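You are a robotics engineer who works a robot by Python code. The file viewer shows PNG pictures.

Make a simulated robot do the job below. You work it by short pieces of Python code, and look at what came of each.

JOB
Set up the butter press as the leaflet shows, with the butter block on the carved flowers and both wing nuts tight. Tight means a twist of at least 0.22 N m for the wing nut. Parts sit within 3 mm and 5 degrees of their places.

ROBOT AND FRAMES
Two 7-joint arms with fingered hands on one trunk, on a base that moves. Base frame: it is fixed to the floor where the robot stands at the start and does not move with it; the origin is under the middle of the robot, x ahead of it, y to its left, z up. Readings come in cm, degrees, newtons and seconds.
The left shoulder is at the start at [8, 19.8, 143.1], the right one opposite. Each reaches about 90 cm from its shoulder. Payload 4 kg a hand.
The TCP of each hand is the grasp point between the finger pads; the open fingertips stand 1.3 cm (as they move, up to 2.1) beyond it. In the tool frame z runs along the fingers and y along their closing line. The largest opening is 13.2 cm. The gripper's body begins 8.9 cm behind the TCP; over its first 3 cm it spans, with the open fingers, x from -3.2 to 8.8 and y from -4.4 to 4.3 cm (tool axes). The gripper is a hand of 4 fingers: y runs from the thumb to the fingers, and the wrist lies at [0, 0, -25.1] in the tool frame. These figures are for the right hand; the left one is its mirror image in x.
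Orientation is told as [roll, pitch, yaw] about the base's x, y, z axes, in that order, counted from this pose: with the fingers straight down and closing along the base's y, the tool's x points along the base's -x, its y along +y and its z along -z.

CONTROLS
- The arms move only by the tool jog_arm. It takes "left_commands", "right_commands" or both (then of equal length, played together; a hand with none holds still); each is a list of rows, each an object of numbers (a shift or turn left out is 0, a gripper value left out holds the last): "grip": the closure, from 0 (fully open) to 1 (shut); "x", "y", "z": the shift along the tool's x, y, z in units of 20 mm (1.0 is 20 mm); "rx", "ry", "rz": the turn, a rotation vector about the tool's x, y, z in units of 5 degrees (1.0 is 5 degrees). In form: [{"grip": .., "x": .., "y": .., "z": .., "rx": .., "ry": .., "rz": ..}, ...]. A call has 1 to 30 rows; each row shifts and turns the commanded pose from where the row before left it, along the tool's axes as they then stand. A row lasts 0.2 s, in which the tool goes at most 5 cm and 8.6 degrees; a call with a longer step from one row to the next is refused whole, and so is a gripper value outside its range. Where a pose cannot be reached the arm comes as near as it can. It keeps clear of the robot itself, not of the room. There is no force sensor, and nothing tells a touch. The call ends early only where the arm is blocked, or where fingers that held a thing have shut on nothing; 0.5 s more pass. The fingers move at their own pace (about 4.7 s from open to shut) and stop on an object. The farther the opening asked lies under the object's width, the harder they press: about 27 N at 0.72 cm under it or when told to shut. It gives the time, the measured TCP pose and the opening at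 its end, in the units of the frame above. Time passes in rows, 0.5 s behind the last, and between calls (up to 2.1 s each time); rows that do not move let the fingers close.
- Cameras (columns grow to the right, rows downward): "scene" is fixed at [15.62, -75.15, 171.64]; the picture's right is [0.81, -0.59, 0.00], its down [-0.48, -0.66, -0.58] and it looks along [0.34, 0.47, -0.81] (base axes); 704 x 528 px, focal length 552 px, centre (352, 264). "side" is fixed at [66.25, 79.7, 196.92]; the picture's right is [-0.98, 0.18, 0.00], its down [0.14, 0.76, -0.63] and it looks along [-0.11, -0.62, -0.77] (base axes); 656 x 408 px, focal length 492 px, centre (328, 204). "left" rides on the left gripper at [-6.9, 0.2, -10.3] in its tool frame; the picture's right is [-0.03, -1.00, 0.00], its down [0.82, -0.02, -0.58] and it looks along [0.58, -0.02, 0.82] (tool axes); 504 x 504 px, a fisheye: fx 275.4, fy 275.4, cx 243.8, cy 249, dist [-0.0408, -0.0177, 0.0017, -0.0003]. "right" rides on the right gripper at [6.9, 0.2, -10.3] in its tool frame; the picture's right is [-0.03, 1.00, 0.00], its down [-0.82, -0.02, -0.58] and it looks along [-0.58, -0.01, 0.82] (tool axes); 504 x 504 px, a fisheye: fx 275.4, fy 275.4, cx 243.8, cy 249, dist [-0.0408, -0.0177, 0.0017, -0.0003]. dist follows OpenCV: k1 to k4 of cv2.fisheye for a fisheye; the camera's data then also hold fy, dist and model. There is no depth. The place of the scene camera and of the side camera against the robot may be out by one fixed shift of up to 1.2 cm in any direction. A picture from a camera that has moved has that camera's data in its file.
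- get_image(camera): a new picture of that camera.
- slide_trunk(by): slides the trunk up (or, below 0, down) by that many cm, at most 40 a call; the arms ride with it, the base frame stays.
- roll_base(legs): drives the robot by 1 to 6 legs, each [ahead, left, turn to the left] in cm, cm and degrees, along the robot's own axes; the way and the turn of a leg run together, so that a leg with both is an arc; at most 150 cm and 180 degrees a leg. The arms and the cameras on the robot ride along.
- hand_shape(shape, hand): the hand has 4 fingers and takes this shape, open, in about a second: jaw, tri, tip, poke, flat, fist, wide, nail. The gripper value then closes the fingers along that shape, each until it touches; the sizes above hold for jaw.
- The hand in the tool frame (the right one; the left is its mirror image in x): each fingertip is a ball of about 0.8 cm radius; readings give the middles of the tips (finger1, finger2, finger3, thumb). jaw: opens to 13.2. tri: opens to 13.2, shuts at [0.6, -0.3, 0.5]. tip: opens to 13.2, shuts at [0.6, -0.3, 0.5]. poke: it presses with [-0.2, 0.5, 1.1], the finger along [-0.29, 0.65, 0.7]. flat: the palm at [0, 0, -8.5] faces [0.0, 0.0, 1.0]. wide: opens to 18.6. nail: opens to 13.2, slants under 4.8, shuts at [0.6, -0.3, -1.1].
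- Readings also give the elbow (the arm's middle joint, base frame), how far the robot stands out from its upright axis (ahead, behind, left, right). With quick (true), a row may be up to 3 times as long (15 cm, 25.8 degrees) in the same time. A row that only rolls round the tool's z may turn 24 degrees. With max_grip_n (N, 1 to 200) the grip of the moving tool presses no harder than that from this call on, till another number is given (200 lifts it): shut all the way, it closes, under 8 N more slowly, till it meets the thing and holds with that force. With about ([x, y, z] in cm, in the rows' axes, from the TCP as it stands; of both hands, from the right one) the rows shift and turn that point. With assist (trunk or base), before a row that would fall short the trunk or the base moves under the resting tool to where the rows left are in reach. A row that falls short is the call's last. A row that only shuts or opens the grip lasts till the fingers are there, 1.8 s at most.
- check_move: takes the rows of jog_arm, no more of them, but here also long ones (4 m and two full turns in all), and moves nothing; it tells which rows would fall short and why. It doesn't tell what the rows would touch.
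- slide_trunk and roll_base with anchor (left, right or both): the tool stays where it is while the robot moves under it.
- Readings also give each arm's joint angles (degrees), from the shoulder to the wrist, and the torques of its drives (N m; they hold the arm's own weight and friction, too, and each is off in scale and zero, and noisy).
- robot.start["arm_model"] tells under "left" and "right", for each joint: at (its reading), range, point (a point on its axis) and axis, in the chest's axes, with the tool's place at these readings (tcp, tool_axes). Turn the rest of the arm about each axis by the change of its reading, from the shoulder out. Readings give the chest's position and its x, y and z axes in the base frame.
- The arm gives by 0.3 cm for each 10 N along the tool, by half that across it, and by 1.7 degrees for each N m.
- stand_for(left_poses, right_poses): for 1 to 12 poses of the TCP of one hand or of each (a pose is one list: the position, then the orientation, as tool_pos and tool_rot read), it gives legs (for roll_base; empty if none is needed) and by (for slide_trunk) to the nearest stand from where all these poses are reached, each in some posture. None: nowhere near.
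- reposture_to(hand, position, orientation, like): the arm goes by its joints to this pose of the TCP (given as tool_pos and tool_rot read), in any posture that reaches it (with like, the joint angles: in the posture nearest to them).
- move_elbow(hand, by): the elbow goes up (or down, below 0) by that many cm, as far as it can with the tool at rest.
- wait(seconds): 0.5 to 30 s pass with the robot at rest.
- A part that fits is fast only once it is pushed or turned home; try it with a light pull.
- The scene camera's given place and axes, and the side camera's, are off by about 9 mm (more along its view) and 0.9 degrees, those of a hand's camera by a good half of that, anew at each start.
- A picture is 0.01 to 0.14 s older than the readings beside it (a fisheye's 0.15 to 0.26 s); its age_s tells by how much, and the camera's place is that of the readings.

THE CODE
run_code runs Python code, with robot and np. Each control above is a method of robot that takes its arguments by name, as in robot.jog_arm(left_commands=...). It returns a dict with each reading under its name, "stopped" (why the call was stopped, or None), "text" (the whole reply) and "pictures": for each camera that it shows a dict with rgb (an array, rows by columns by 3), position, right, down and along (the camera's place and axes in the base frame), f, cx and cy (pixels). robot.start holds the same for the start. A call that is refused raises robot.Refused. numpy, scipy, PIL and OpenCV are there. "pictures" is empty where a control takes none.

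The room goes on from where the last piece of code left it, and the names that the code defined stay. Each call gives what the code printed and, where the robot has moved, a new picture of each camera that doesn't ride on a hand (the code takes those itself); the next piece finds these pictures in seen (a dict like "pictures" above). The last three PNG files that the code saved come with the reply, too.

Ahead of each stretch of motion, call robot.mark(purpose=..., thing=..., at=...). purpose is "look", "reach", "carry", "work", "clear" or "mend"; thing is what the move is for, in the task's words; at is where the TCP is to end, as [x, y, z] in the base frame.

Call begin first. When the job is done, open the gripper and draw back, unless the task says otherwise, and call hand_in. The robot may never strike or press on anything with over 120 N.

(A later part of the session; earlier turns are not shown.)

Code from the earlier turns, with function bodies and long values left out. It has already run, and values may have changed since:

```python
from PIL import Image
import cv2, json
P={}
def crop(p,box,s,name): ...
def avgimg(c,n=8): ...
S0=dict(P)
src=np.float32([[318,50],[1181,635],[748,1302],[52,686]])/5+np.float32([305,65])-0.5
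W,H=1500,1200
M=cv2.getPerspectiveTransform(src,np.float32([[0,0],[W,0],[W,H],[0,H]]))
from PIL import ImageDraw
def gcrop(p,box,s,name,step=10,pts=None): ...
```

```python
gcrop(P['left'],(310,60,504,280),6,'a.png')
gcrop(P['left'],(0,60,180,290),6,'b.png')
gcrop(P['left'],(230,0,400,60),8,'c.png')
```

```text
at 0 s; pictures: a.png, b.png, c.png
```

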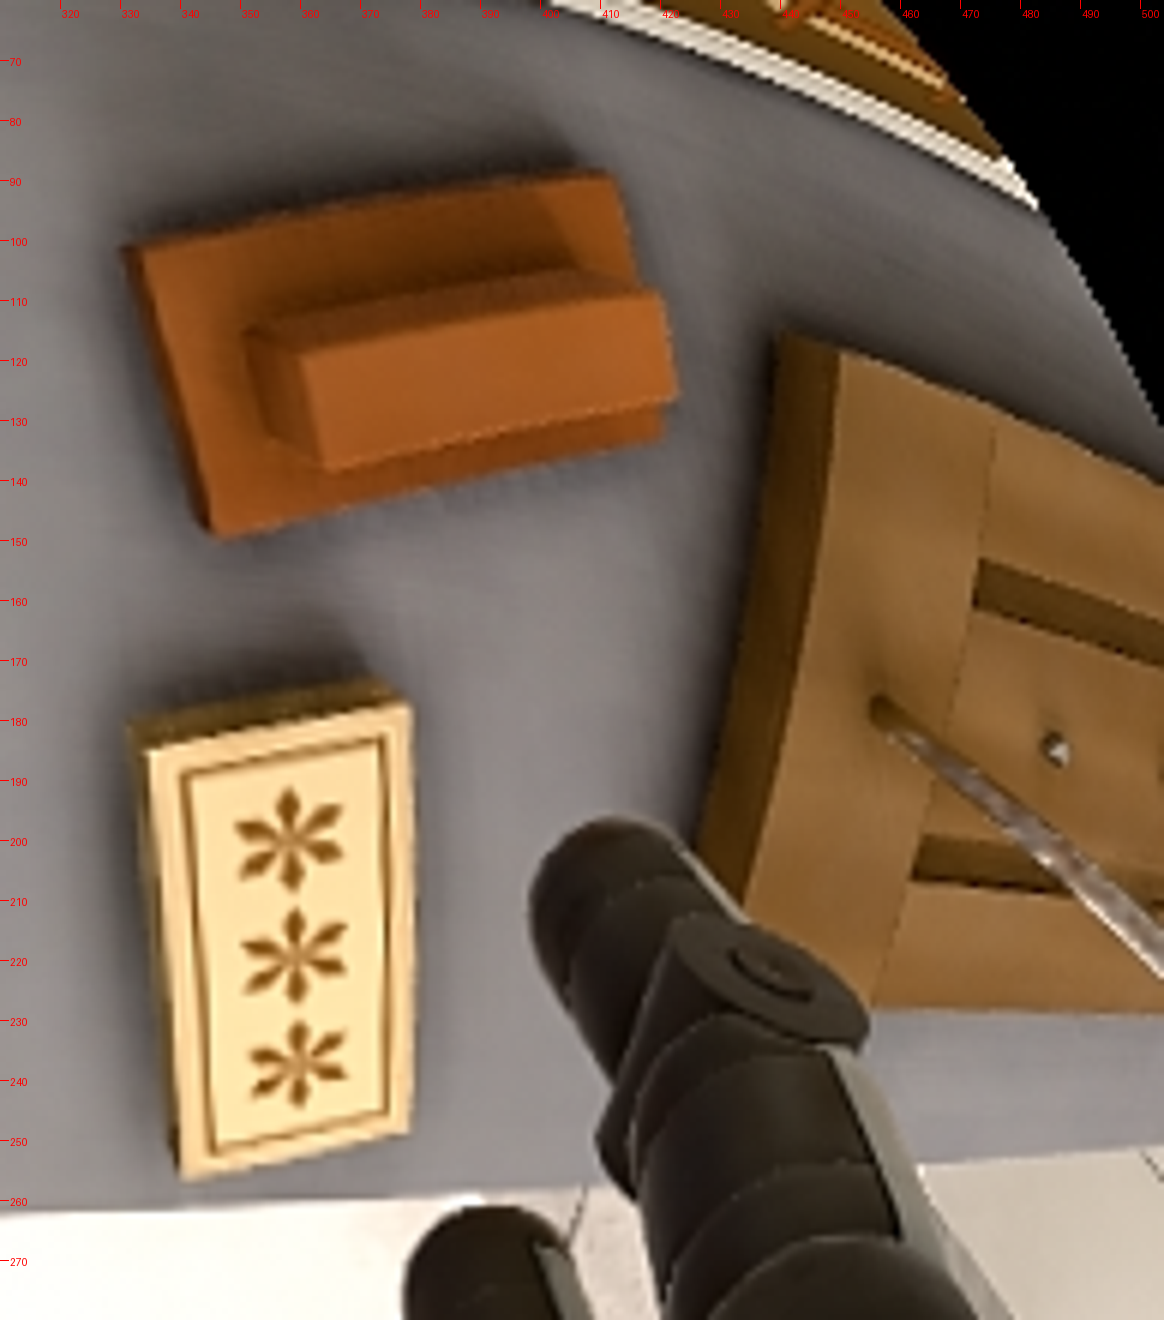

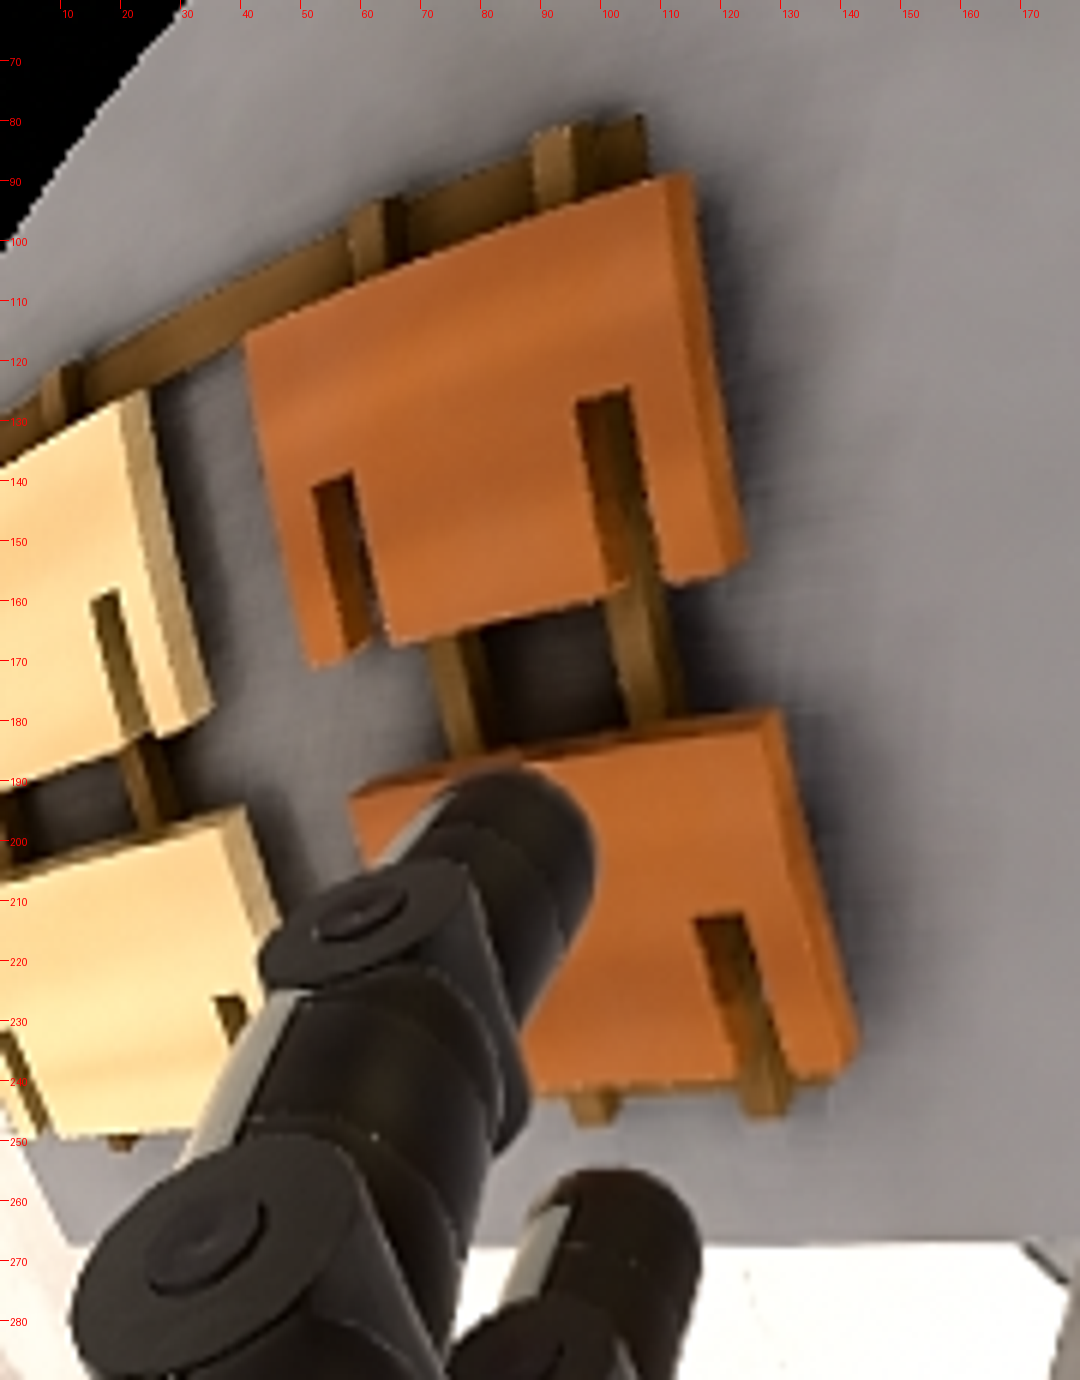

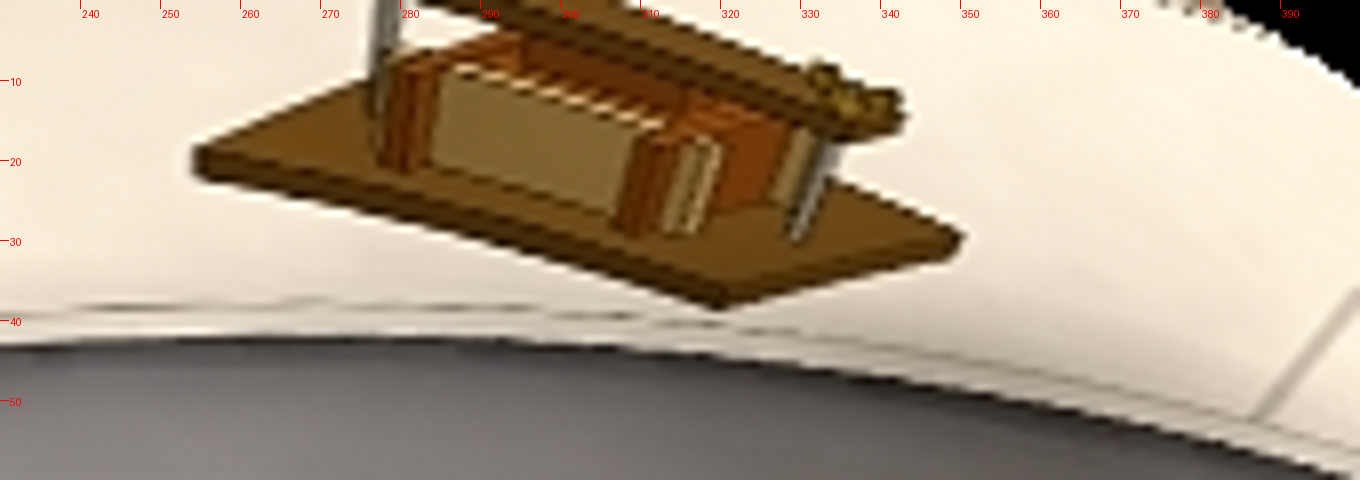

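```python
from scipy.spatial.transform import Rotation as Rot
from scipy.optimize import least_squares
np.set_printoptions(precision=2,suppress=True,linewidth=160)
R0=np.diag([-1.,1,-1])
def Rof(rpy): return Rot.from_euler('xyz',rpy,degrees=True).as_matrix()@R0
def rpyof(R): return Rot.from_matrix(R@R0.T).as_euler('xyz',degrees=True)
CAL={c:np.zeros(6) for c in ['scene','side','left','right']}
IM={}
def addim(name,cam,p):
    p=dict(p); p['cam']=cam; IM[name]=p; return p
for c in S0: addim(c+'0',c,S0[c])
def campose(p,cal=None):
    cal=(CAL if cal is None else cal)[p['cam']]
    R=np.array([p['right'],p['down'],p['along']]).T
    u,s,vt=np.linalg.svd(R); R=u@vt
    t=np.array(p['position'])+R@cal[:3]; R=R@Rot.from_rotvec(np.radians(cal[3:])).as_matrix()
    if 'adj' in p:
        a=p['adj']; t=t+R@a[:3]; R=R@Rot.from_rotvec(np.radians(a[3:])).as_matrix()
    return t,R
def projc(p,Q):
    Q=np.atleast_2d(Q)
    if p.get('model')=='fisheye':
        r=np.hypot(Q[:,0],Q[:,1])+1e-12; th=np.arctan2(r,Q[:,2]); k=p['dist']
        td=th*(1+k[0]*th**2+k[1]*th**4+k[2]*th**6+k[3]*th**8)
        return np.c_[p['f']*td*Q[:,0]/r+p['cx']+.5,p['f']*td*Q[:,1]/r+p['cy']+.5]
    return np.c_[p['f']*Q[:,0]/Q[:,2]+p['cx'],p['f']*Q[:,1]/Q[:,2]+p['cy']]
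def proj(p,X,cal=None):
    t,R=campose(p,cal); return projc(p,(np.atleast_2d(X)-t)@R)
def rayc(p,uv):
    if p.get('model')=='fisheye':
        x=(uv[0]-p['cx']-.5)/p['f']; y=(uv[1]-p['cy']-.5)/p['f']; td=np.hypot(x,y)+1e-12; th=td; k=p['dist']
        for i in range(30): th=td/(1+k[0]*th**2+k[1]*th**4+k[2]*th**6+k[3]*th**8)
        return np.array([np.sin(th)*x/td,np.sin(th)*y/td,np.cos(th)])
    d=np.array([(uv[0]-p['cx'])/p['f'],(uv[1]-p['cy'])/p['f'],1]); return d/np.linalg.norm(d)
def ray(p,uv):
    t,R=campose(p); return t,R@rayc(p,uv)
def onz(p,uv,z):
    t,d=ray(p,uv); return t+d*(z-t[2])/d[2]
def tri(obs):
    A=np.zeros((3,3));b=np.zeros(3)
    for n,uv in obs:
        t,d=ray(IM[n],uv); Mx=np.eye(3)-np.outer(d,d); A+=Mx; b+=Mx@t
    return np.linalg.solve(A,b)
OBS={}
def ob(im,org,s,**k):
    for n,uv in k.items(): OBS.setdefault(n,{})[im]=np.array(uv)/s+np.array(org[:2])
ob('scene0',(290,220),4,bFL=(394,308),bNL=(137,503),bFR=(845,728),bNR=(577,972),rodLb=(311,443),rodLt=(321,276),rodRb=(664,797),rodRt=(720,657),pinL=(424,550),pinR=(538,662),
 gFLf=(419,433),gFLn=(401,447),gFRf=(684,688),gFRn=(665,704),gNLf=(302,524),gNLn=(283,540),gNRf=(562,794),gNRn=(543,812),
 foNL=(108,210),foNR=(296,303),foFR=(350,228),fhNL=(152,167),fhNR=(292,234),fhFR=(308,203),barR=(1226,329),nut1=(977,305),nut2=(928,429),plFR=(118,301),
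 buFL=(1120,413),buFR=(1226,486),buNR=(1090,634),buNL=(992,563),leafR=(658,422))
ob('right0',(110,170),5,bNR=(48,383),bNL=(984,308),bFL=(961,699),bFR=(197,733),rodLb=(878,538),rodLt=(935,900),rodRb=(203,577),pinL=(637,558),pinR=(416,573),
 gNLn=(779,434),gNLf=(781,464),gNRn=(246,470),gNRf=(256,501),gFLn=(788,611),gFLf=(789,639),gFRn=(303,637),gFRf=(311,664),flN=(1322,203),flM=(1327,283),flF=(1330,356),plNR=(1226,152),plFR=(1254,440),barR=(418,1077),nut2=(470,912),nut1=(553,993),
 buNR=(172,925),buNL=(280,926),buFL=(365,1042),buFR=(266,1041),leafR=(641,775),fhFR=(1146,718))
ob('left0',(310,60),6,flF=(290,840),flM=(295,956),flN=(298,1064),plFL=(148,752),plFR=(411,703),plNR=(410,1131),plNL=(183,1180),bFL=(840,350),bFLb=(780,330),rodLb=(880,709),pinL=(1056,749),
 gFLf=(981,559),gFLn=(972,608),gNLf=(919,833),gNLn=(911,880),foFL=(138,249),foFR=(613,174),foNR=(663,437),foNL=(220,539),fhFL=(298,351),fhFR=(660,291),fhNR=(678,399),fhNL=(327,472))
ob('left0',(0,60),6,E1FL=(243,336),E1FR=(664,177),E1NR=(727,569),E1NL=(311,668),E1s1=(311,484),E1s2=(353,470),E1s3=(574,401),E1s4=(631,386),
 E2FL=(348,798),E2FR=(760,727),E2NR=(840,1073),E2s3=(692,918),E2s4=(745,912),L1FR=(117,400),L1NR=(182,731),L1s3=(90,598),L1s4=(119,589),L2FR=(215,822),L2s3=(213,997),L2s4=(240,994))
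ob('left0',(0,0),2,leafL=(388,94))
ob('scene0',(120,100),8,L1FL=(668,85),L1NL=(432,204),L1NR=(718,478),L1FR=(958,348),L1s1=(568,168),L1s2=(586,184),L1s3=(778,372),L1s4=(798,391),
 L2FL=(350,239),L2NL=(98,364),L2NR=(380,657),L2FR=(634,520),L2s1=(238,327),L2s2=(252,346),L2s3=(448,542),L2s4=(468,563),
 E1NL=(818,562),E1FR=(1274,636),E1NR=(1050,770),E1s1=(960,519),E1s2=(978,540),E1s3=(1108,655),E1s4=(1129,677),E2FL=(716,610),E2NL=(472,742),E2s1=(628,701),E2s2=(648,722))
ob('scene0',(305,65),5,leafTL=(318,50),leafTR=(1181,635),leafL=(52,686))
ob('side0',(270,130),5,E1FR=(221,615),E1NR=(360,588),E1NL=(415,755),E1FL=(272,787),E1s4=(296,622),E1s3=(301,638),E1s2=(332,734),E1s1=(337,750),
 E2FR=(416,574),E2NR=(552,546),E2NL=(620,708),E2FL=(478,740),E2s4=(491,579),E2s3=(497,594),E2s2=(533,688),E2s1=(539,704),
 L1FR=(293,874),L1NR=(453,836),L1NL=(551,1130),L1FL=(380,1177),L1s4=(387,879),L1s3=(392,897),L1s2=(459,1101),L1s1=(465,1122),
 L2FR=(503,824),L2NR=(660,787),L2NL=(773,1070),L2FL=(608,1114),L2s4=(596,827),L2s3=(603,845),L2s2=(680,1046),L2s1=(688,1065),flN=(432,189),flM=(394,204),leafL=(128,516))
ob('side0',(170,55),7,bFR=(751,305),bFL=(862,682),bFLb=(866,714),rodRb=(914,315),rodRt=(902,85),pinR=(948,402),barR=(159,434),barL=(215,741),plNR=(1324,731),plNL=(1385,808),plFR=(1120,808),
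 foFR=(840,800),foFL=(962,945),foNL=(1074,898),fhFR=(885,745),fhNR=(932,737),fhNL=(1020,850),fhFL=(975,864),leafTR=(277,174),leafTL=(408,905),leafR=(694,566),buNR=(531,251),buNL=(548,308))
def BA(extra=None,verbose=True,adj=False):
    names=[n for n in OBS if len(OBS[n])>1]
    X0=np.array([tri(list(OBS[n].items())) for n in names])
    cams=list(CAL); idx={n:i for i,n in enumerate(names)}
    per={}
    for n in names:
        for im,uv in OBS[n].items(): per.setdefault(im,[]).append((idx[n],uv))
    per={im:(np.array([a for a,b in L]),np.array([b for a,b in L])) for im,L in per.items()}
    hims=[im for im in per if IM[im]['cam'] in('left','right')] if adj else []
    nX=len(names)*3
    def f(v):
        cal={c:v[6*i:6*i+6] for i,c in enumerate(cams)}; X=v[24:24+nX].reshape(-1,3); r=[]
        for j,im in enumerate(hims):
            a=v[24+nX+6*j:24+nX+6*j+6]; IM[im]['adj']=a; r.append(a/np.array([.03]*3+[.08]*3))
        for im,(ii,uv) in per.items(): r.append(((proj(IM[im],X[ii],cal)-uv)/0.4).ravel())
        for c in cams: r.append(cal[c]/(np.array([.8,.8,1.0,.55,.55,.55]) if c in('scene','side') else np.array([.3,.3,.3,.3,.3,.3])))
        if extra: r.append(extra({n:X[i] for n,i in idx.items()},cal))
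        return np.concatenate(r)
    s=least_squares(f,np.r_[np.concatenate([CAL[c] for c in cams]),X0.ravel(),np.zeros(6*len(hims))],loss='soft_l1',f_scale=2)
    f(s.x)
    for i,c in enumerate(cams): CAL[c]=s.x[6*i:6*i+6]
    X={n:s.x[24:24+nX].reshape(-1,3)[i] for n,i in idx.items()}
    sd=np.sqrt(np.diag(np.linalg.pinv(s.jac.T@s.jac)))
    for i,c in enumerate(cams): print(c,CAL[c],'+-',sd[6*i:6*i+6])
    if verbose:
        for n in sorted(names): print(n,X[n],{im:round(float(np.linalg.norm(proj(IM[im],X[n])[0]-uv)),1) for im,uv in OBS[n].items()})
    return X
def level(X,cal):
    r=[]
    for g in [[n for n in X if n[:2] in('E1','E2','L1','L2')],[n for n in X if n[0]=='g' or n in('bFL','bFR','bNL','bNR')],[n for n in X if n[:2] in('pl','fl')]]:
        z=np.array([X[n][2] for n in g]); r.append((z-z.mean())/0.03)
    return np.concatenate(r)
X=BA(level)
```

```text
scene [ 0.66 -0.91 -0.56  0.64  0.49  0.37] +- [0.37 0.37 0.55 0.16 0.16 0.17]
side [ 0.16  0.14  0.95 -0.46 -0.05  0.24] +- [0.49 0.48 0.82 0.16 0.18 0.19]
left [-0.15 -0.26  0.66 -0.08 -0.48 -0.09] +- [0.24 0.27 0.3  0.19 0.15 0.17]
right [-0.12  0.29 -0.51 -0.14 -0.08 -0.22] +- [0.25 0.29 0.28 0.18 0.19 0.17]
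E1FL [55.76 16.85 83.35] {'left0': 0.4, 'side0': 0.6}
E1FR [56.58  5.8  83.34] {'left0': 0.1, 'scene0': 0.6, 'side0': 0.3}
E1NL [47.9  16.25 83.34] {'left0': 0.3, 'scene0': 0.4, 'side0': 0.4}
E1NR [48.77  5.2  83.33] {'left0': 0.3, 'scene0': 1.1, 'side0': 0.7}
E1s1 [51.99 15.27 83.34] {'left0': 0.3, 'scene0': 0.1, 'side0': 0.4}
E1s2 [52.05 14.1  83.33] {'left0': 0.5, 'scene0': 0.6, 'side0': 0.3}
E1s3 [52.52  8.09 83.34] {'left0': 0.3, 'scene0': 0.4, 'side0': 0.3}
E1s4 [52.59  6.85 83.33] {'left0': 0.3, 'scene0': 0.3, 'side0': 0.3}
E2FL [44.64 16.07 83.34] {'left0': 0.4, 'scene0': 0.5, 'side0': 0.5}
E2FR [45.48  4.96 83.33] {'left0': 0.1, 'side0': 0.3}
E2NL [36.71 15.52 83.34] {'scene0': 0.2, 'side0': 0.2}
E2NR [37.57  4.58 83.33] {'left0': 0.1, 'side0': 0.3}
E2s1 [40.89 14.43 83.34] {'scene0': 0.1, 'side0': 0.1}
E2s2 [40.96 13.39 83.34] {'scene0': 0.1, 'side0': 0.1}
E2s3 [41.37  7.3  83.34] {'left0': 0.2, 'side0': 0.4}
E2s4 [41.46  6.05 83.33] {'left0': 0.1, 'side0': 0.4}
L1FL [54.39 37.8  83.33] {'scene0': 0.1, 'side0': 0.1}
L1FR [55.51 21.71 83.33] {'left0': 0.2, 'scene0': 0.3, 'side0': 0.2}
L1NL [45.97 37.07 83.33] {'scene0': 0.4, 'side0': 0.3}
L1NR [47.04 21.18 83.34] {'left0': 0.8, 'scene0': 1.1, 'side0': 0.2}
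L1s1 [49.96 35.98 83.34] {'scene0': 0.2, 'side0': 0.2}
L1s2 [50.03 34.93 83.34] {'scene0': 0.3, 'side0': 0.3}
L1s3 [50.84 23.95 83.33] {'left0': 0.1, 'scene0': 0.3, 'side0': 0.1}
L1s4 [50.87 22.81 83.32] {'left0': 0.5, 'scene0': 0.2, 'side0': 0.4}
L2FL [43.16 36.88 83.34] {'scene0': 0.2, 'side0': 0.1}
L2FR [44.47 20.94 83.33] {'left0': 0.2, 'scene0': 0.4, 'side0': 0.3}
L2NL [34.78 36.21 83.34] {'scene0': 0.3, 'side0': 0.3}
L2NR [36.04 20.28 83.33] {'scene0': 0.6, 'side0': 0.7}
L2s1 [38.75 35.23 83.34] {'scene0': 0.2, 'side0': 0.1}
L2s2 [38.79 34.23 83.34] {'scene0': 0.3, 'side0': 0.4}
L2s3 [39.7  23.13 83.34] {'left0': 0.0, 'scene0': 0.2, 'side0': 0.1}
L2s4 [39.76 22.02 83.33] {'left0': 0.2, 'scene0': 0.2, 'side0': 0.1}
bFL [ 56.72 -33.39  83.48] {'scene0': 0.4, 'right0': 0.2, 'left0': 0.1, 'side0': 0.2}
bFLb [ 56.67 -33.25  81.43] {'left0': 0.1, 'side0': 0.2}
bFR [ 58.63 -61.26  83.48] {'scene0': 0.3, 'right0': 0.3, 'side0': 0.3}
bNL [ 40.78 -34.52  83.48] {'scene0': 0.7, 'right0': 0.4}
bNR [ 42.72 -62.13  83.48] {'scene0': 0.6, 'right0': 0.6}
barR [ 88.48 -57.85  82.63] {'scene0': 0.1, 'right0': 0.2, 'side0': 0.1}
buFL [ 78.6  -58.42  85.65] {'scene0': 0.3, 'right0': 0.4}
buFR [ 79.55 -63.67  85.54] {'scene0': 0.5, 'right0': 0.6}
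buNL [ 68.43 -60.02  85.55] {'scene0': 0.8, 'right0': 0.6, 'side0': 0.8}
buNR [ 69.04 -64.89  85.67] {'scene0': 0.2, 'right0': 0.6, 'side0': 0.5}
fhFL [ 53.62 -19.52  85.5 ] {'left0': 0.1, 'side0': 0.3}
fhFR [ 56.43 -26.96  85.2 ] {'scene0': 0.5, 'right0': 0.2, 'left0': 0.2, 'side0': 1.4}
fhNL [ 51.53 -20.57  84.98] {'scene0': 0.2, 'left0': 0.2, 'side0': 0.4}
fhNR [ 54.49 -27.85  85.03] {'scene0': 0.9, 'left0': 0.3, 'side0': 0.6}
flF [ 43.33 -22.45  82.33] {'right0': 0.1, 'left0': 0.1}
flM [ 40.66 -23.22  82.33] {'right0': 0.1, 'left0': 0.1, 'side0': 0.1}
flN [ 37.96 -24.01  82.32] {'right0': 0.2, 'left0': 0.2, 'side0': 0.2}
foFL [ 54.75 -17.46  82.71] {'left0': 0.1, 'side0': 0.2}
foFR [ 58.65 -27.7   81.94] {'scene0': 0.4, 'left0': 0.3, 'side0': 0.1}
foNL [ 49.39 -19.8   82.25] {'scene0': 0.3, 'left0': 0.3, 'side0': 0.4}
foNR [ 53.43 -29.71  82.2 ] {'scene0': 0.7, 'left0': 0.4}
gFLf [ 53.34 -39.52  83.49] {'scene0': 0.6, 'right0': 0.4, 'left0': 0.3}
gFLn [ 52.11 -39.59  83.49] {'scene0': 0.3, 'right0': 0.2, 'left0': 0.1}
gFRf [ 54.5  -55.85  83.48] {'scene0': 0.3, 'right0': 0.3}
gFRn [ 53.29 -55.89  83.48] {'scene0': 0.2, 'right0': 0.2}
gNLf [ 46.12 -39.95  83.47] {'scene0': 0.3, 'right0': 0.3, 'left0': 0.4}
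gNLn [ 44.94 -40.08  83.49] {'scene0': 0.2, 'right0': 0.2, 'left0': 0.2}
gNRf [ 47.21 -56.22  83.48] {'scene0': 0.4, 'right0': 0.4}
gNRn [ 46.04 -56.31  83.48] {'scene0': 0.4, 'right0': 0.4}
leafL [60.34 -3.04 81.37] {'left0': 0.3, 'scene0': 0.3, 'side0': 0.5}
leafR [ 63.58 -44.85  81.14] {'scene0': 0.7, 'right0': 0.7, 'side0': 0.5}
leafTL [ 75.46  -1.88 107.16] {'scene0': 0.3, 'side0': 0.3}
leafTR [ 78.56 -43.6  107.3 ] {'scene0': 0.1, 'side0': 0.1}
nut1 [ 80.44 -49.62  81.62] {'scene0': 0.8, 'right0': 1.0}
nut2 [ 73.62 -52.86  81.21] {'scene0': 0.7, 'right0': 0.7}
pinL [ 49.46 -44.35  83.84] {'scene0': 0.4, 'right0': 0.4, 'left0': 0.2}
pinR [ 50.01 -51.36  83.83] {'scene0': 0.4, 'right0': 0.3, 'side0': 0.3}
plFR [ 46.59 -24.52  82.33] {'scene0': 0.3, 'right0': 0.6, 'left0': 0.4, 'side0': 0.6}
plNL [ 34.75 -21.95  82.33] {'left0': 0.2, 'side0': 0.7}
plNR [ 36.35 -27.5   82.34] {'right0': 0.4, 'left0': 0.4, 'side0': 0.1}
rodLb [ 48.97 -36.93  83.58] {'scene0': 0.4, 'right0': 0.2, 'left0': 0.2}
rodLt [ 49.07 -36.87  97.  ] {'scene0': 0.6, 'right0': 0.4}
rodRb [ 50.53 -58.86  83.43] {'scene0': 0.3, 'right0': 0.3, 'side0': 0.0}
rodRt [ 50.46 -58.77  97.26] {'scene0': 0.0, 'side0': 0.0}
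at 0 s; pictures: none, as the robot has not moved
```

```python
AM=robot.start['arm_model']
def fk(h,q,chest=None,full=False):
    m=AM[h]; R=np.eye(3); t=np.zeros(3); pts=[]
    for i in range(7):
        p=np.array(m['point'][i]); a=np.array(m['axis'][i]); a=a/np.linalg.norm(a)
        pts.append(R@p+t)
        th=np.radians(q[i]-m['at'][i]); K=np.array([[0,-a[2],a[1]],[a[2],0,-a[0]],[-a[1],a[0],0]])
        Ri=np.eye(3)+np.sin(th)*K+(1-np.cos(th))*K@K
        t=R@(p-Ri@p)+t; R=R@Ri
    pos=R@np.array(m['tcp'])+t; Rt=R@np.array(m['tool_axes']).T; pts=np.array(pts)
    if chest is not None:
        cp,cR=chest; pos=cR@pos+cp; Rt=cR@Rt; pts=pts@cR.T+cp
    return (pos,Rt,pts) if full else (pos,Rt)
def Rz(a): return Rot.from_euler('z',a,degrees=True).as_matrix()
def Rx(a): return Rot.from_euler('x',a,degrees=True).as_matrix()
def Ry(a): return Rot.from_euler('y',a,degrees=True).as_matrix()
def ik(h,pos,R,chest,q0,w=0.003):
    lo,hi=np.array(AM[h]['range']).T; q0=np.clip(np.array(q0,float),lo+.01,hi-.01)
    def f(q):
        p,Rr=fk(h,q,chest); return np.r_[p-pos,np.degrees(Rot.from_matrix(Rr@R.T).as_rotvec())*.5,w*(q-q0)]
    s=least_squares(f,q0,bounds=(lo,hi),max_nfev=60); return s.x,np.linalg.norm(s.fun[:6])
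ST=robot.start
def chestof(r): return np.array(r['chest position']),np.array(r['chest axes']).T
for h in('left','right'): print(fk(h,ST[h+'_joint angles'],chestof(ST))[0],ST[h+'_tool_pos'])
sc=IM['scene0'];sd=IM['side0'];rr=IM['right0']
ZT=80.9
for n,uv in dict(NLcorner=(103,155),FRcorner=(655,333),nearedge=(415,524),rightedge=(520,478),FL=(293,64)).items(): print(n,onz(sc,uv,ZT))
for n,uv in dict(FR=(180,103),far=(212,405),NL=(455,363)).items(): print('side',n,onz(sd,uv,ZT))
print('barL',onz(sd,OBS['barL']['side0'],82.63))
for n,uv in dict(legR=(186,130),legL=(415,126),baseFR=(310,88),baseFL=(412,103),baseF=(360,99),baseR=(297,45),part=(122,74),part2=(140,160)).items(): print(n,onz(rr,uv,0),onz(rr,uv,20))
print('tableNR',onz(rr,(68,205),ZT))
print('leaf foot',onz(sc,(290+912/4,220+210/4),ZT))
gcrop(P['side'],(330,0,656,408),3,'a.png',step=20)
```

```text
[ 49.02  -8.71 101.42] [49.19, -8.88, 101.48]
[ 27.88 -42.33 104.51] [27.95, -42.51, 104.53]
NLcorner [28.19 40.28 80.9 ]
FRcorner [ 93.2  -68.56  80.9 ]
nearedge [ 35.07 -66.8   80.9 ]
rightedge [ 53.04 -71.69  80.9 ]
FL [85.14 44.18 80.9 ]
side FR [ 93.22 -68.43  80.9 ]
side far [85.83 40.25 80.9 ]
side NL [28.5  41.15 80.9 ]
barL [ 86.24 -35.97  82.63]
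legR [ 40.42 -67.78   0.  ] [ 37.07 -63.41  20.  ]
legL [32.5  38.41  0.  ] [30.52 24.36 20.  ]
baseFR [ 22.51 -15.9    0.  ] [ 22.26 -20.52  20.  ]
baseFL [21.08 35.31  0.  ] [21.08 21.8  20.  ]
baseF [24.74  6.88  0.  ] [24.11 -1.7  20.  ]
baseR [  3.01 -21.19   0.  ] [  6.14 -24.9   20.  ]
part [  9.58 -94.75   0.  ] [ 11.58 -85.7   20.  ]
part2 [ 51.97 -90.73   0.  ] [ 46.61 -82.37  20.  ]
tableNR [ 35.88 -71.75  80.9 ]
leaf foot [ 82.76 -43.34  80.9 ]
at 0 s; pictures: a.png
```

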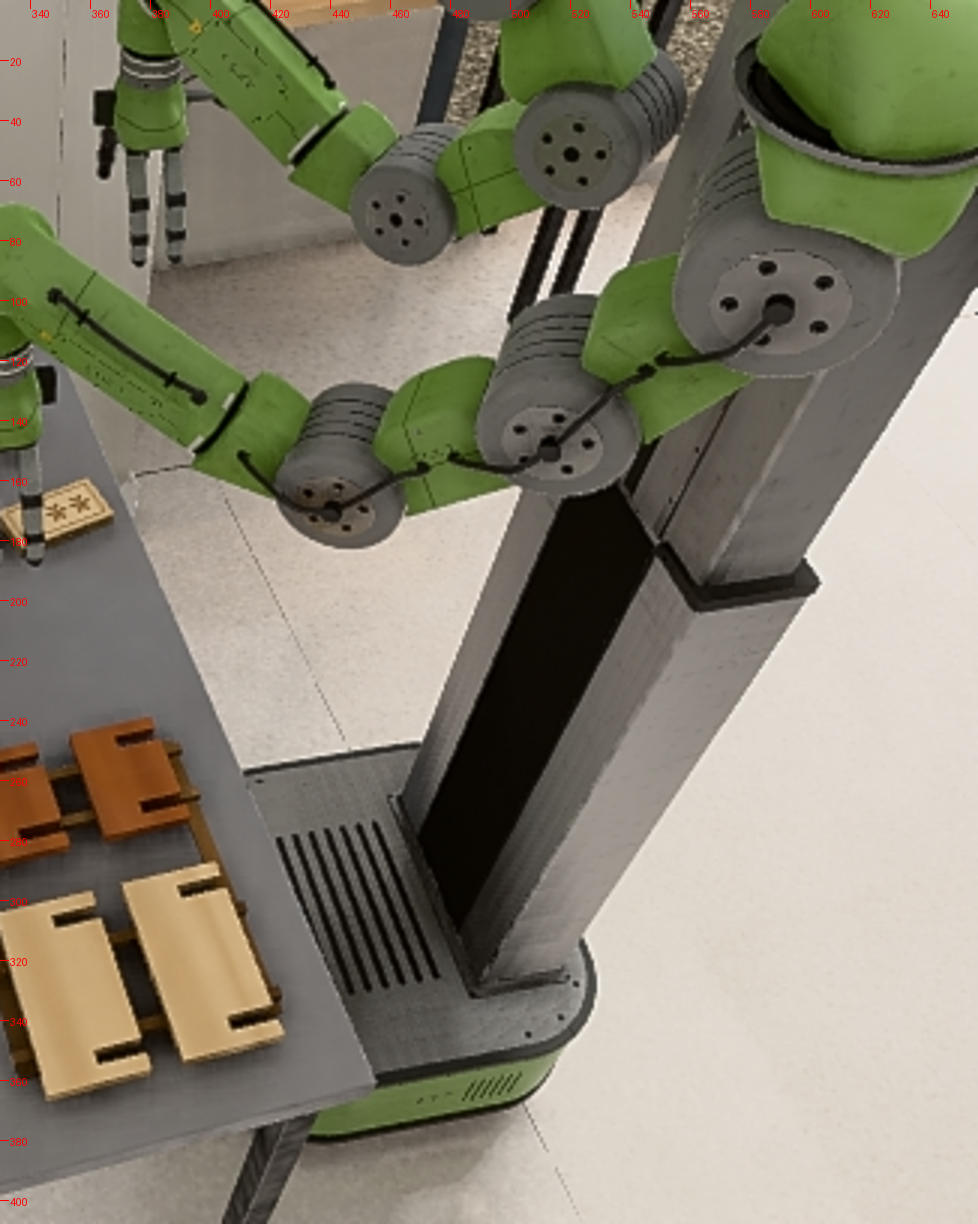

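```python
qR=np.array(ST['right_joint angles']); qL=np.array(ST['left_joint angles'])
for dz in [30,40,45,50,55,60]:
    out=[]
    for d in [15,20,25,30,45,50,55,58,61,64]:
        ch=(np.array([0,0,143.]),np.eye(3))
        q,e=ik('right',np.array([7.74+d,-19.56,143-dz]),Rof([0,0,0]),ch,[0,10,30,60,105,150,0])
        out.append(f"{d}:{'ok' if e<.1 else round(e,1)}")
    print(dz,out)
print(robot.stand_for(right_poses=[[87.6,-50,82,0,-8,96],[74,-62,83,0,0,7],[49.7,-47.9,84,0,0,94],[49,-36.9,98,0,0,4]],left_poses=[[50.7,29.5,82,0,0,4],[41,10,82,0,0,4]])['text'])
```

```text
30 ['15:5.5', '20:4.8', '25:2.6', '30:2.9', '45:ok', '50:ok', '55:ok', '58:ok', '61:ok', '64:ok']
40 ['15:ok', '20:ok', '25:ok', '30:ok', '45:ok', '50:ok', '55:ok', '58:ok', '61:ok', '64:0.8']
45 ['15:ok', '20:ok', '25:ok', '30:ok', '45:ok', '50:ok', '55:ok', '58:ok', '61:ok', '64:1.8']
50 ['15:ok', '20:ok', '25:ok', '30:ok', '45:ok', '50:ok', '55:ok', '58:ok', '61:0.9', '64:3.1']
55 ['15:ok', '20:ok', '25:ok', '30:ok', '45:ok', '50:ok', '55:ok', '58:0.4', '61:2.6', '64:4.7']
60 ['15:ok', '20:ok', '25:ok', '30:ok', '45:ok', '50:ok', '55:0.4', '58:2.4', '61:4.5', '64:6.6']
legs: [[30.0, -30.0, 0.0], [0.0, 0.0, 30.0]]
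by: 0.0
at 0 s; pictures: scene, side
```

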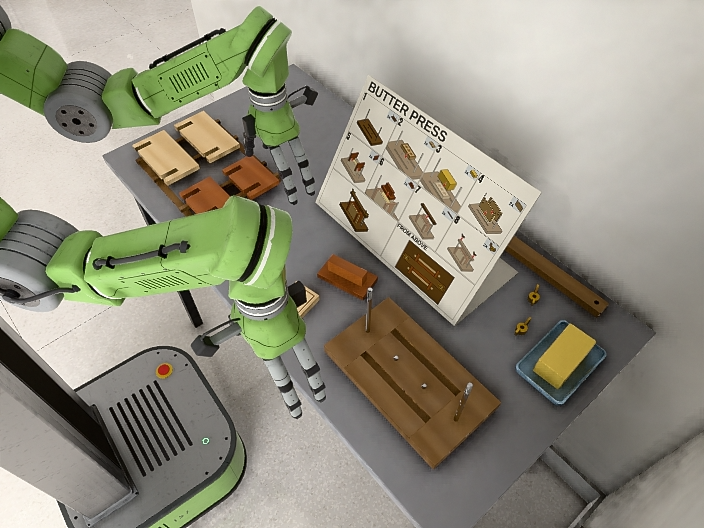

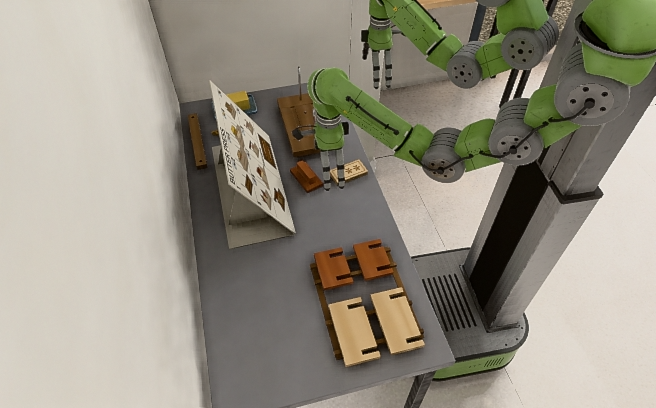

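```python
def slerp(Ra,Rb,t): return Rot.from_rotvec(t*Rot.from_matrix(Rb@Ra.T).as_rotvec()).as_matrix()@Ra
def follow(h,q,ch,poses,n=8,show=True):
    p0,Ra=fk(h,q,ch)
    for p1,Rb in poses:
        em=0
        for t in np.linspace(0,1,n+1)[1:]:
            q,e=ik(h,p0+(np.array(p1)-p0)*t,slerp(Ra,Rb,t),ch,q); em=max(em,e)
        if show: print(h,np.array(p1),rpyof(Rb).round(),'q',q.round(),'err',round(em,2),round(e,2),'elbow',fk(h,q,ch,True)[2][3].round())
        p0,Ra=np.array(p1),Rb
    return q
def Rzx(z,x):
    z=np.array(z,float);z/=np.linalg.norm(z);x=np.array(x,float);x-=z*(x@z);x/=np.linalg.norm(x);return np.c_[x,np.cross(z,x),z]
chA=chestof(ST); chB=(np.array([16,-22,140.]),np.eye(3))
import warnings; warnings.filterwarnings('ignore')
q1=follow('left',qL,chA,[([30,38,101],Rof([0,0,90]))])
q2=follow('left',q1,chB,[([39.6,28.6,92],Rof([0,0,184])),([39.6,28.6,82],Rof([0,0,184]))])
for a in (-90,-60,-30,0):
    d=[np.cos(np.radians(a)),np.sin(np.radians(a)),0]
    print(a)
    follow('left',q2,chB,[([50,-22,100],Rzx(d,[0,0,-1]))],n=14)
q3=follow('left',q1,chB,[([41,10.3,92],Rof([0,0,4])),([41,10.3,83],Rof([0,0,4]))])
for a in (-90,-60,-30):
    d=[np.cos(np.radians(a)),np.sin(np.radians(a)),0]
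    follow('left',q3,chB,[([50,-22,100],Rzx(d,[0,0,-1]))],n=14)
q4=follow('left',q1,chB,[([39.6,28.6,92],Rof([0,0,4])),([39.6,28.6,82],Rof([0,0,4]))])
follow('left',q4,chB,[([50,-22,100],Rzx([0,-1,0],[0,0,1]))],n=14)
q5=follow('right',qR,chA,[([40.7,-23.2,93],Rof([0,0,16])),([40.7,-23.2,83],Rof([0,0,16])),([49.7,-47.9,100],Rof([0,0,94])),([49.7,-47.9,85],Rof([0,0,94]))])
```

```text
left [ 30  38 101] [ 0.  0. 90.] q [  40.  -36.   58.   96.  107.  163. -113.] err 0.0 0.0 elbow [  8.  20. 115.]
left [39.6 28.6 92. ] [   0.    0. -176.] q [ 63.  -5.  16. 104. 115. 154. -34.] err 0.0 0.0 elbow [ 26.   3. 107.]
left [39.6 28.6 82. ] [   0.    0. -176.] q [ 63.  -0.   1.  97. 138. 121. -10.] err 0.0 0.0 elbow [ 26.   1. 106.]
-90
left [ 50 -22 100] [-90. -90.   0.] q [ 32. -42.  95.   2. 164. 164.  61.] err 13.38 13.38 elbow [ 28.   0. 120.]
-60
left [ 50 -22 100] [-60. -90.   0.] q [ 73. -66.  92.   5. 164. 164.  43.] err 13.98 13.98 elbow [ 22.  -7. 120.]
-30
left [ 50 -22 100] [-30. -90.   0.] q [105. -66.  -2. 115. 164. 164.  54.] err 6.75 2.3 elbow [ 31. -31. 124.]
0
left [ 50 -22 100] [  0. -90.   0.] q [107. -66.  -3. 116. 164. 164.  54.] err 12.18 12.18 elbow [ 32. -31. 124.]
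left [41.  10.3 92. ] [0. 0. 4.] q [  36.  -50.   51.  105.  131.  133. -171.] err 0.0 0.0 elbow [ 16.  -7. 113.]
left [41.  10.3 83. ] [0. 0. 4.] q [  36.  -42.   37.   98.  143.  113. -159.] err 0.0 0.0 elbow [ 16.  -8. 111.]
left [ 50 -22 100] [-90. -90.   0.] q [ -23.   -5.   -1.  147.  164.  137. -172.] err 26.55 26.55 elbow [ 24.  -2. 106.]
left [ 50 -22 100] [-60. -90.   0.] q [  8. -20. -25. 124. 118. -81.  10.] err 19.08 0.0 elbow [  9.  -4. 110.]
left [ 50 -22 100] [-30. -90.   0.] q [-59. -33. -16. 122.  53.  38.  22.] err 3.89 0.0 elbow [ 14.  15. 112.]
left [39.6 28.6 92. ] [0. 0. 4.] q [  58.  -46.   95.   39.  144.  104. -172.] err 3.63 3.63 elbow [ 25.   1. 120.]
left [39.6 28.6 82. ] [0. 0. 4.] q [  63.  -34.   95.    8.  156.   82. -172.] err 3.16 0.12 elbow [ 27.   4. 121.]
left [ 50 -22 100] [-90.  90.   0.] q [  32.  -42.   95.    2.  164.  164. -119.] err 13.37 13.37 elbow [ 28.   0. 120.]
right [ 40.7 -23.2  93. ] [ 0.  0. 16.] q [  6. -17.  32.  94. 126. 140.  14.] err 0.0 0.0 elbow [ 11. -20. 112.]
right [ 40.7 -23.2  83. ] [ 0.  0. 16.] q [  6. -11.  17.  87. 143. 114.  30.] err 0.0 0.0 elbow [ 10. -20. 110.]
right [ 49.7 -47.9 100. ] [ 0.  0. 94.] q [ 34.  15.  39.  53. 129. 136. -89.] err 0.0 0.0 elbow [ 25. -31. 120.]
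right [ 49.7 -47.9  85. ] [ 0.  0. 94.] q [ 34.  24.  15.  45. 149. 101. -69.] err 0.0 0.0 elbow [ 25. -31. 117.]
at 0 s; pictures: none, as the robot has not moved
```

```python
for chB in [(np.array([16,-22,140.]),np.eye(3))]:
  for yaw,up,pos in [(4,1,[39.6,28.6]),(184,-1,[39.6,28.6]),(4,1,[50.7,29.5]),(184,-1,[50.7,29.5]),(4,-1,[41,10.3]),(184,1,[41,10.3]),(4,-1,[52,11]),(184,1,[52,11])]:
    best=None
    for j7 in(-120,0,120):
        q,e=ik('left',np.r_[pos,83],Rof([0,0,yaw]),chB,[55,0,15,85,-138,-121,j7])
        if best is None or e<best[1]-.01: best=(q,e)
    print('---',yaw,pos,best[0].round(),round(best[1],2))
    follow('left',best[0],chB,[(np.r_[pos,92],Rof([0,0,yaw])),([55,-20,102],Rzx([.17,-1,0],[0,0,up]))],n=10)
```

```text
--- 4 [39.6, 28.6] [  63.  -20.   41.   72.   38. -114.   69.] 0.0
left [39.6 28.6 92. ] [0. 0. 4.] q [  63.  -26.   57.   75.   50. -134.   81.] err 0.0 0.0 elbow [ 26.   2. 112.]
left [ 55 -20 102] [-100.   90.    0.] q [  11.  -44.   95.    2.  128. -108.  172.] err 5.45 4.5 elbow [ 27.  -1. 120.]
--- 184 [39.6, 28.6] [  63.  -16.   34.   78.   39. -117. -110.] 0.0
left [39.6 28.6 92. ] [   0.    0. -176.] q [  63.  -23.   50.   81.   52. -138.  -96.] err 0.0 0.0 elbow [ 26.   2. 111.]
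left [ 55 -20 102] [-80. -90.   0.] q [  14.  -46.   91.   18.  126. -115.   11.] err 1.63 0.0 elbow [ 26.  -2. 119.]
--- 4 [50.7, 29.5] [  50.   -3.   35.   60.   36. -112.   81.] 0.0
left [50.7 29.5 92. ] [0. 0. 4.] q [  50.   -9.   50.   63.   48. -131.   92.] err 0.0 0.0 elbow [ 31.   6. 113.]
left [ 55 -20 102] [-100.   90.    0.] q [  11.  -44.   95.    2.  128. -108.  172.] err 5.48 4.5 elbow [ 27.  -1. 120.]
--- 184 [50.7, 29.5] [  50.   -1.   29.   65.   37. -114.  -98.] 0.0
left [50.7 29.5 92. ] [   0.    0. -176.] q [  50.   -6.   44.   69.   50. -135.  -85.] err 0.0 0.0 elbow [ 31.   6. 112.]
left [ 55 -20 102] [-80. -90.   0.] q [  14.  -46.   95.   12.  126. -115.    9.] err 0.0 0.0 elbow [ 27.  -1. 120.]
--- 4 [41, 10.3] [  36.  -45.   42.   94.   36. -111.   94.] 0.01
left [41.  10.3 92. ] [0. 0. 4.] q [  36.  -54.   57.  101.   47. -130.  105.] err 0.0 0.0 elbow [ 16.  -8. 114.]
left [ 55 -20 102] [-80. -90.   0.] q [  14.  -29.   37.   75.  128. -116.   32.] err 0.0 0.0 elbow [ 22.  -3. 109.]
--- 184 [41, 10.3] [  36.  -41.   35.   99.   37. -113.  -85.] 0.0
left [41.  10.3 92. ] [   0.    0. -176.] q [  36.  -50.   50.  105.   49. -134.  -72.] err 0.0 0.0 elbow [ 16.  -7. 112.]
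left [ 55 -20 102] [-100.   90.    0.] q [  14.  -26.   31.   79.  128. -116. -147.] err 0.0 0.0 elbow [ 22.  -3. 108.]
--- 4 [52, 11] [  25.  -29.   47.   74.   37. -113.  106.] 0.01
left [52 11 92] [0. 0. 4.] q [  25.  -36.   63.   78.   48. -132.  117.] err 0.0 0.0 elbow [ 24.  -2. 113.]
left [ 55 -20 102] [-80. -90.   0.] q [  14.  -29.   38.   74.  128. -116.   32.] err 0.0 0.0 elbow [ 22.  -3. 109.]
--- 184 [52, 11] [  25.  -26.   40.   80.   38. -116.  -72.] 0.0
left [52 11 92] [   0.    0. -176.] q [  25.  -33.   56.   84.   51. -136.  -60.] err 0.0 0.0 elbow [ 25.  -2. 112.]
left [ 55 -20 102] [-100.   90.    0.] q [  14.  -26.   31.   79.  128. -116. -147.] err 0.0 0.0 elbow [ 22.  -3. 109.]
at 0 s; pictures: none, as the robot has not moved
```

```python
chB=(np.array([9,-27,143.]),np.eye(3))
for pos,up in [([39.6,28.6],-1),([50.7,29.5],-1),([41,10.3],1),([52,11],1)]:
    q,e=ik('left',np.r_[pos,82],Rof([0,0,184]),chB,[55,0,15,85,138,121,0]); print('---',q.round(),round(e,2))
    Rh=Rzx([1,0.07,0],[0,0,up])
    if up<0:
        for sg in (1,-1):
            wp=[(np.r_[pos,92],Rof([0,0,184]))]+[(np.r_[pos,92]*(1-t)+np.array([55,-24,102])*t,Rz(4)@Ry(-90*t)@Rof([0,0,180+sg*180*t])) for t in(.33,.66,1)]
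            follow('left',q,chB,wp,n=6)
    else: follow('left',q,chB,[(np.r_[pos,92],Rof([0,0,184])),([55,-24,102],Rh)],n=12)
follow('right',[10,-10,40,80,126,140,-70],chB,[([49.7,-47.9,102],Rof([0,0,94])),([55,-24,112],Rof([0,0,94])),([55,-24,106],Rof([0,0,94]))])
```

```text
--- [ 57.  11.   7.  70. 146. 107.   3.] 0.0
left [39.6 28.6 92. ] [   0.    0. -176.] q [ 57.   5.  21.  80. 131. 133. -12.] err 0.0 0.0 elbow [ 23.   3. 113.]
left [44.68 11.24 95.3 ] [  26.   15. -113.] q [ 48. -11. -11. 134. 164. 109.  74.] err 0.5 0.5 elbow [ 13. -12. 110.]
left [49.76 -6.12 98.6 ] [ 56. -24. -70.] q [ 10. -23. -12. 147. 164.  78. 172.] err 9.04 9.04 elbow [  4.  -9. 112.]
left [ 55. -24. 102.] [  4. -90.   0.] q [ 27. -13.   9. 147. 164. 144. 172.] err 36.6 36.6 elbow [ 16.  -8. 110.]
left [39.6 28.6 92. ] [   0.    0. -176.] q [ 57.   5.  21.  80. 131. 133. -12.] err 0.0 0.0 elbow [ 23.   3. 113.]
left [44.68 11.24 95.3 ] [-26.  15. 121.] q [ 48. -11. -11. 134. 164. 109. -45.] err 0.5 0.5 elbow [ 13. -12. 110.]
left [49.76 -6.12 98.6 ] [-56. -24.  78.] q [ -3. -34. -13. 137. 160.  36. -26.] err 2.22 0.0 elbow [ -2.  -6. 115.]
left [ 55. -24. 102.] [  4. -90.   0.] q [-55. -10. -15. 107.  66.  70. -10.] err 0.01 0.0 elbow [ 13.  -1. 110.]
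--- [ 47.  31.  -0.  49. 151.  95.  18.] 0.0
left [50.7 29.5 92. ] [   0.    0. -176.] q [ 47.  23.  13.  63. 137. 123.   4.] err 0.0 0.0 elbow [ 30.   7. 116.]
left [52.12 11.84 95.3 ] [  26.   15. -113.] q [ 38. -14.  13. 111. 164. 103.  85.] err 0.0 0.0 elbow [ 16.  -8. 110.]
left [53.54 -5.81 98.6 ] [ 56. -24. -70.] q [ 10. -18. -12. 142. 164.  78. 172.] err 8.59 8.59 elbow [  7.  -9. 111.]
left [ 55. -24. 102.] [  4. -90.   0.] q [ 27. -13.   9. 147. 164. 144. 172.] err 36.6 36.6 elbow [ 16.  -8. 110.]
left [50.7 29.5 92. ] [   0.    0. -176.] q [ 47.  23.  13.  63. 137. 123.   4.] err 0.0 0.0 elbow [ 30.   7. 116.]
left [52.12 11.84 95.3 ] [-26.  15. 121.] q [ 38. -14.  14. 111. 164. 103. -34.] err 0.0 0.0 elbow [ 16.  -8. 110.]
left [53.54 -5.81 98.6 ] [-56. -24.  78.] q [ -1. -27. -13. 134. 162.  41. -31.] err 1.07 0.0 elbow [  1.  -7. 113.]
left [ 55. -24. 102.] [  4. -90.   0.] q [-55. -10. -16. 108.  66.  70. -10.] err 0.01 0.0 elbow [ 13.  -1. 110.]
--- [ 36. -13.  11.  94. 143. 112.  22.] 0.0
left [41.  10.3 92. ] [   0.    0. -176.] q [ 36. -19.  25. 103. 126. 139.   5.] err 0.0 0.0 elbow [ 17.  -7. 111.]
left [ 55 -24 102] [176.  90.   0.] q [-55. -15.  -6. 103.  66.  70. 170.] err 0.0 0.0 elbow [ 13.  -1. 110.]
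--- [ 27.   6.   8.  76. 145. 109.  32.] 0.0
left [52 11 92] [   0.    0. -176.] q [ 27.  -0.  21.  86. 129. 136.  16.] err 0.0 0.0 elbow [ 25.  -3. 112.]
left [ 55 -24 102] [176.  90.   0.] q [-55. -15.  -6. 103.  66.  70. 170.] err 0.0 0.0 elbow [ 13.  -1. 110.]
right [ 49.7 -47.9 102. ] [ 0.  0. 94.] q [  2. -29.  63.  83. 110. 160. -77.] err 0.0 0.0 elbow [ 21. -47. 116.]
right [ 55 -24 112] [ 0.  0. 94.] q [-31.  -5.  81.  41. 106. 164. -48.] err 0.0 0.0 elbow [ 30. -39. 126.]
right [ 55 -24 106] [ 0.  0. 94.] q [-31.  -4.  65.  55. 114. 155. -40.] err 0.0 0.0 elbow [ 30. -39. 121.]
at 0 s; pictures: none, as the robot has not moved
```

```python
ST=robot.start
def pose(h): return np.array(ST[h+'_tool_pos'],float),Rof(ST[h+'_tool_rot'])
CMD={h:pose(h) for h in('left','right')}
GR={'left':0.,'right':0.}
def dense(start,wps,blend):
    pts=[start]+[(np.array(p,float),R) for p,R in wps]
    def lerp(a,b,t): return (a[0]+(b[0]-a[0])*t,slerp(a[1],b[1],t))
    def dist(a,b): return max(np.linalg.norm(a[0]-b[0]),np.degrees(Rot.from_matrix(a[1]@b[1].T).magnitude())*.4,1e-6)
    out=[pts[0]]; cur=pts[0]
    for i in range(1,len(pts)):
        if i<len(pts)-1 and blend>0:
            a=lerp(pts[i],pts[i-1],min(.5,blend/dist(pts[i],pts[i-1]))); b=lerp(pts[i],pts[i+1],min(.5,blend/dist(pts[i],pts[i+1])))
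            out+=[lerp(cur,a,t) for t in np.linspace(0,1,12)[1:]]
            out+=[lerp(lerp(a,pts[i],t),lerp(pts[i],b,t),t) for t in np.linspace(0,1,12)[1:]]; cur=b
        else:
            out+=[lerp(cur,pts[i],t) for t in np.linspace(0,1,12)[1:]]; cur=pts[i]
    return out
def plan(paths,v=3.5,w=7.8,blend=4,n=None,grip=None,gspan=(0,1),ease=2.5):
    D={};S={}
    for h,wps in paths.items():
        d=dense(CMD[h],wps,blend); D[h]=d
        S[h]=np.r_[0,np.cumsum([max(np.linalg.norm(a[0]-b[0])/v,np.degrees(Rot.from_matrix(a[1]@b[1].T).magnitude())/w,1e-9) for a,b in zip(d[:-1],d[1:])])]
    L=max(s[-1] for s in S.values())
    def prof(n):
        k=np.arange(n)+.5; u=np.minimum(1,np.minimum(k,n-k)/ease); return u
    if n is None:
        n=1
        while L*prof(n).max()/prof(n).sum()>1 or prof(n).sum()<L*.9: n+=1
    u=np.cumsum(prof(n))/prof(n).sum()
    rows={};traj={}
    for h in paths:
        d,s=D[h],S[h]; prev=CMD[h]; rows[h]=[];traj[h]=[]
        for k,x in enumerate(u*s[-1]):
            i=min(max(np.searchsorted(s,x),1),len(s)-1); t=np.clip((x-s[i-1])/(s[i]-s[i-1]),0,1)
            cur=(d[i-1][0]+(d[i][0]-d[i-1][0])*t,slerp(d[i-1][1],d[i][1],t))
            dp=prev[1].T@(cur[0]-prev[0])/2; dr=np.degrees(Rot.from_matrix(prev[1].T@cur[1]).as_rotvec())/5
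            row=dict(zip(['x','y','z','rx','ry','rz'],[round(float(a),5) for a in np.r_[dp,dr]]))
            if grip and h in grip and k>=int(gspan[0]*n): row['grip']=float(grip[h])
            rows[h].append(row); traj[h].append(cur); prev=cur
    return rows,traj
def report(hs=('left','right')):
    for h in hs:
        p,R=pose(h)
        print(h,'pos',p,'rot',ST[h+'_tool_rot'],'err',p-CMD[h][0],np.degrees(Rot.from_matrix(R@CMD[h][1].T).as_rotvec()),'w',ST[h+'_gripper_width'])
        print('   q',ST[h+'_joint angles'],'tq',ST[h+'_joint torques'],'elb',ST[h+'_elbow'])
    print('t',ST['t'],'chest',ST['chest position'],'stopped',ST['stopped'])
def check(paths,**k):
    rows,traj=plan(paths,**k)
    r=robot.check_move(**{h+'_commands':rows[h][:30] for h in rows}); print(len(list(rows.values())[0]),'rows',r['text'][:900]); return traj
def go(paths,grip=None,force=None,quiet=False,**k):
    global ST
    rows,traj=plan(paths,grip=grip,**k); n=len(list(rows.values())[0])
    for a in range(0,n,30):
        kw={h+'_commands':rows[h][a:a+30] for h in rows}
        if force: kw['max_grip_n']=force
        ST=robot.jog_arm(**kw)
        for h in rows: CMD[h]=traj[h][min(a+30,n)-1]
        if ST['stopped']:
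            print('STOPPED',ST['text']); report(list(paths))
            for h in rows: CMD[h]=pose(h)
            raise RuntimeError('stopped')
    if grip: GR.update(grip)
    if not quiet: print(n,'rows'); report(list(paths))
def gw(wd,mx=13.2): return float(np.clip(1-wd/mx,0,1))
def snap(cam,name,n=6):
    L=[]
    for i in range(n):
        p=robot.get_image(camera=cam)['pictures'][cam]; L.append(p['rgb'].astype(float))
    p=dict(p); p['rgb']=np.mean(L,axis=0).round().astype(np.uint8)
    if cam in('left','right'): p['tool']=pose(cam); p['tips']=np.array(ST[cam+'_fingertips'])
    return addim(name,cam,p)
paths={'right':[([40.66,-23.22,92],Rof([0,0,16.2]))],'left':[([40,21,100],Rof([0,0,94]))]}
tr=check(paths)
```

```text
15 rows right hand would fall short: row 2, 3, 4, 5, 6, 7, 8, 9, 10 (row 2: the arm would meet the robot's body; short by 0.6 cm and 0.0 degrees; another posture of the arm reaches the last pose; with assist the robot looks for a place from which the rows are in reach)
left fingertips at the last pose, as now bent (base frame): [[32.3, 22.4, 99.4], [32.6, 18.8, 99.4], [47.3, 19.9, 99.4], [47.1, 23.5, 99.4]]
right fingertips at the last pose, as now bent (base frame): [[36.9, -16.5, 91.5], [40.3, -15.5, 91.5], [44.5, -29.7, 91.5], [41.0, -30.7, 91.5]]
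at 0 s; pictures: scene, side
```

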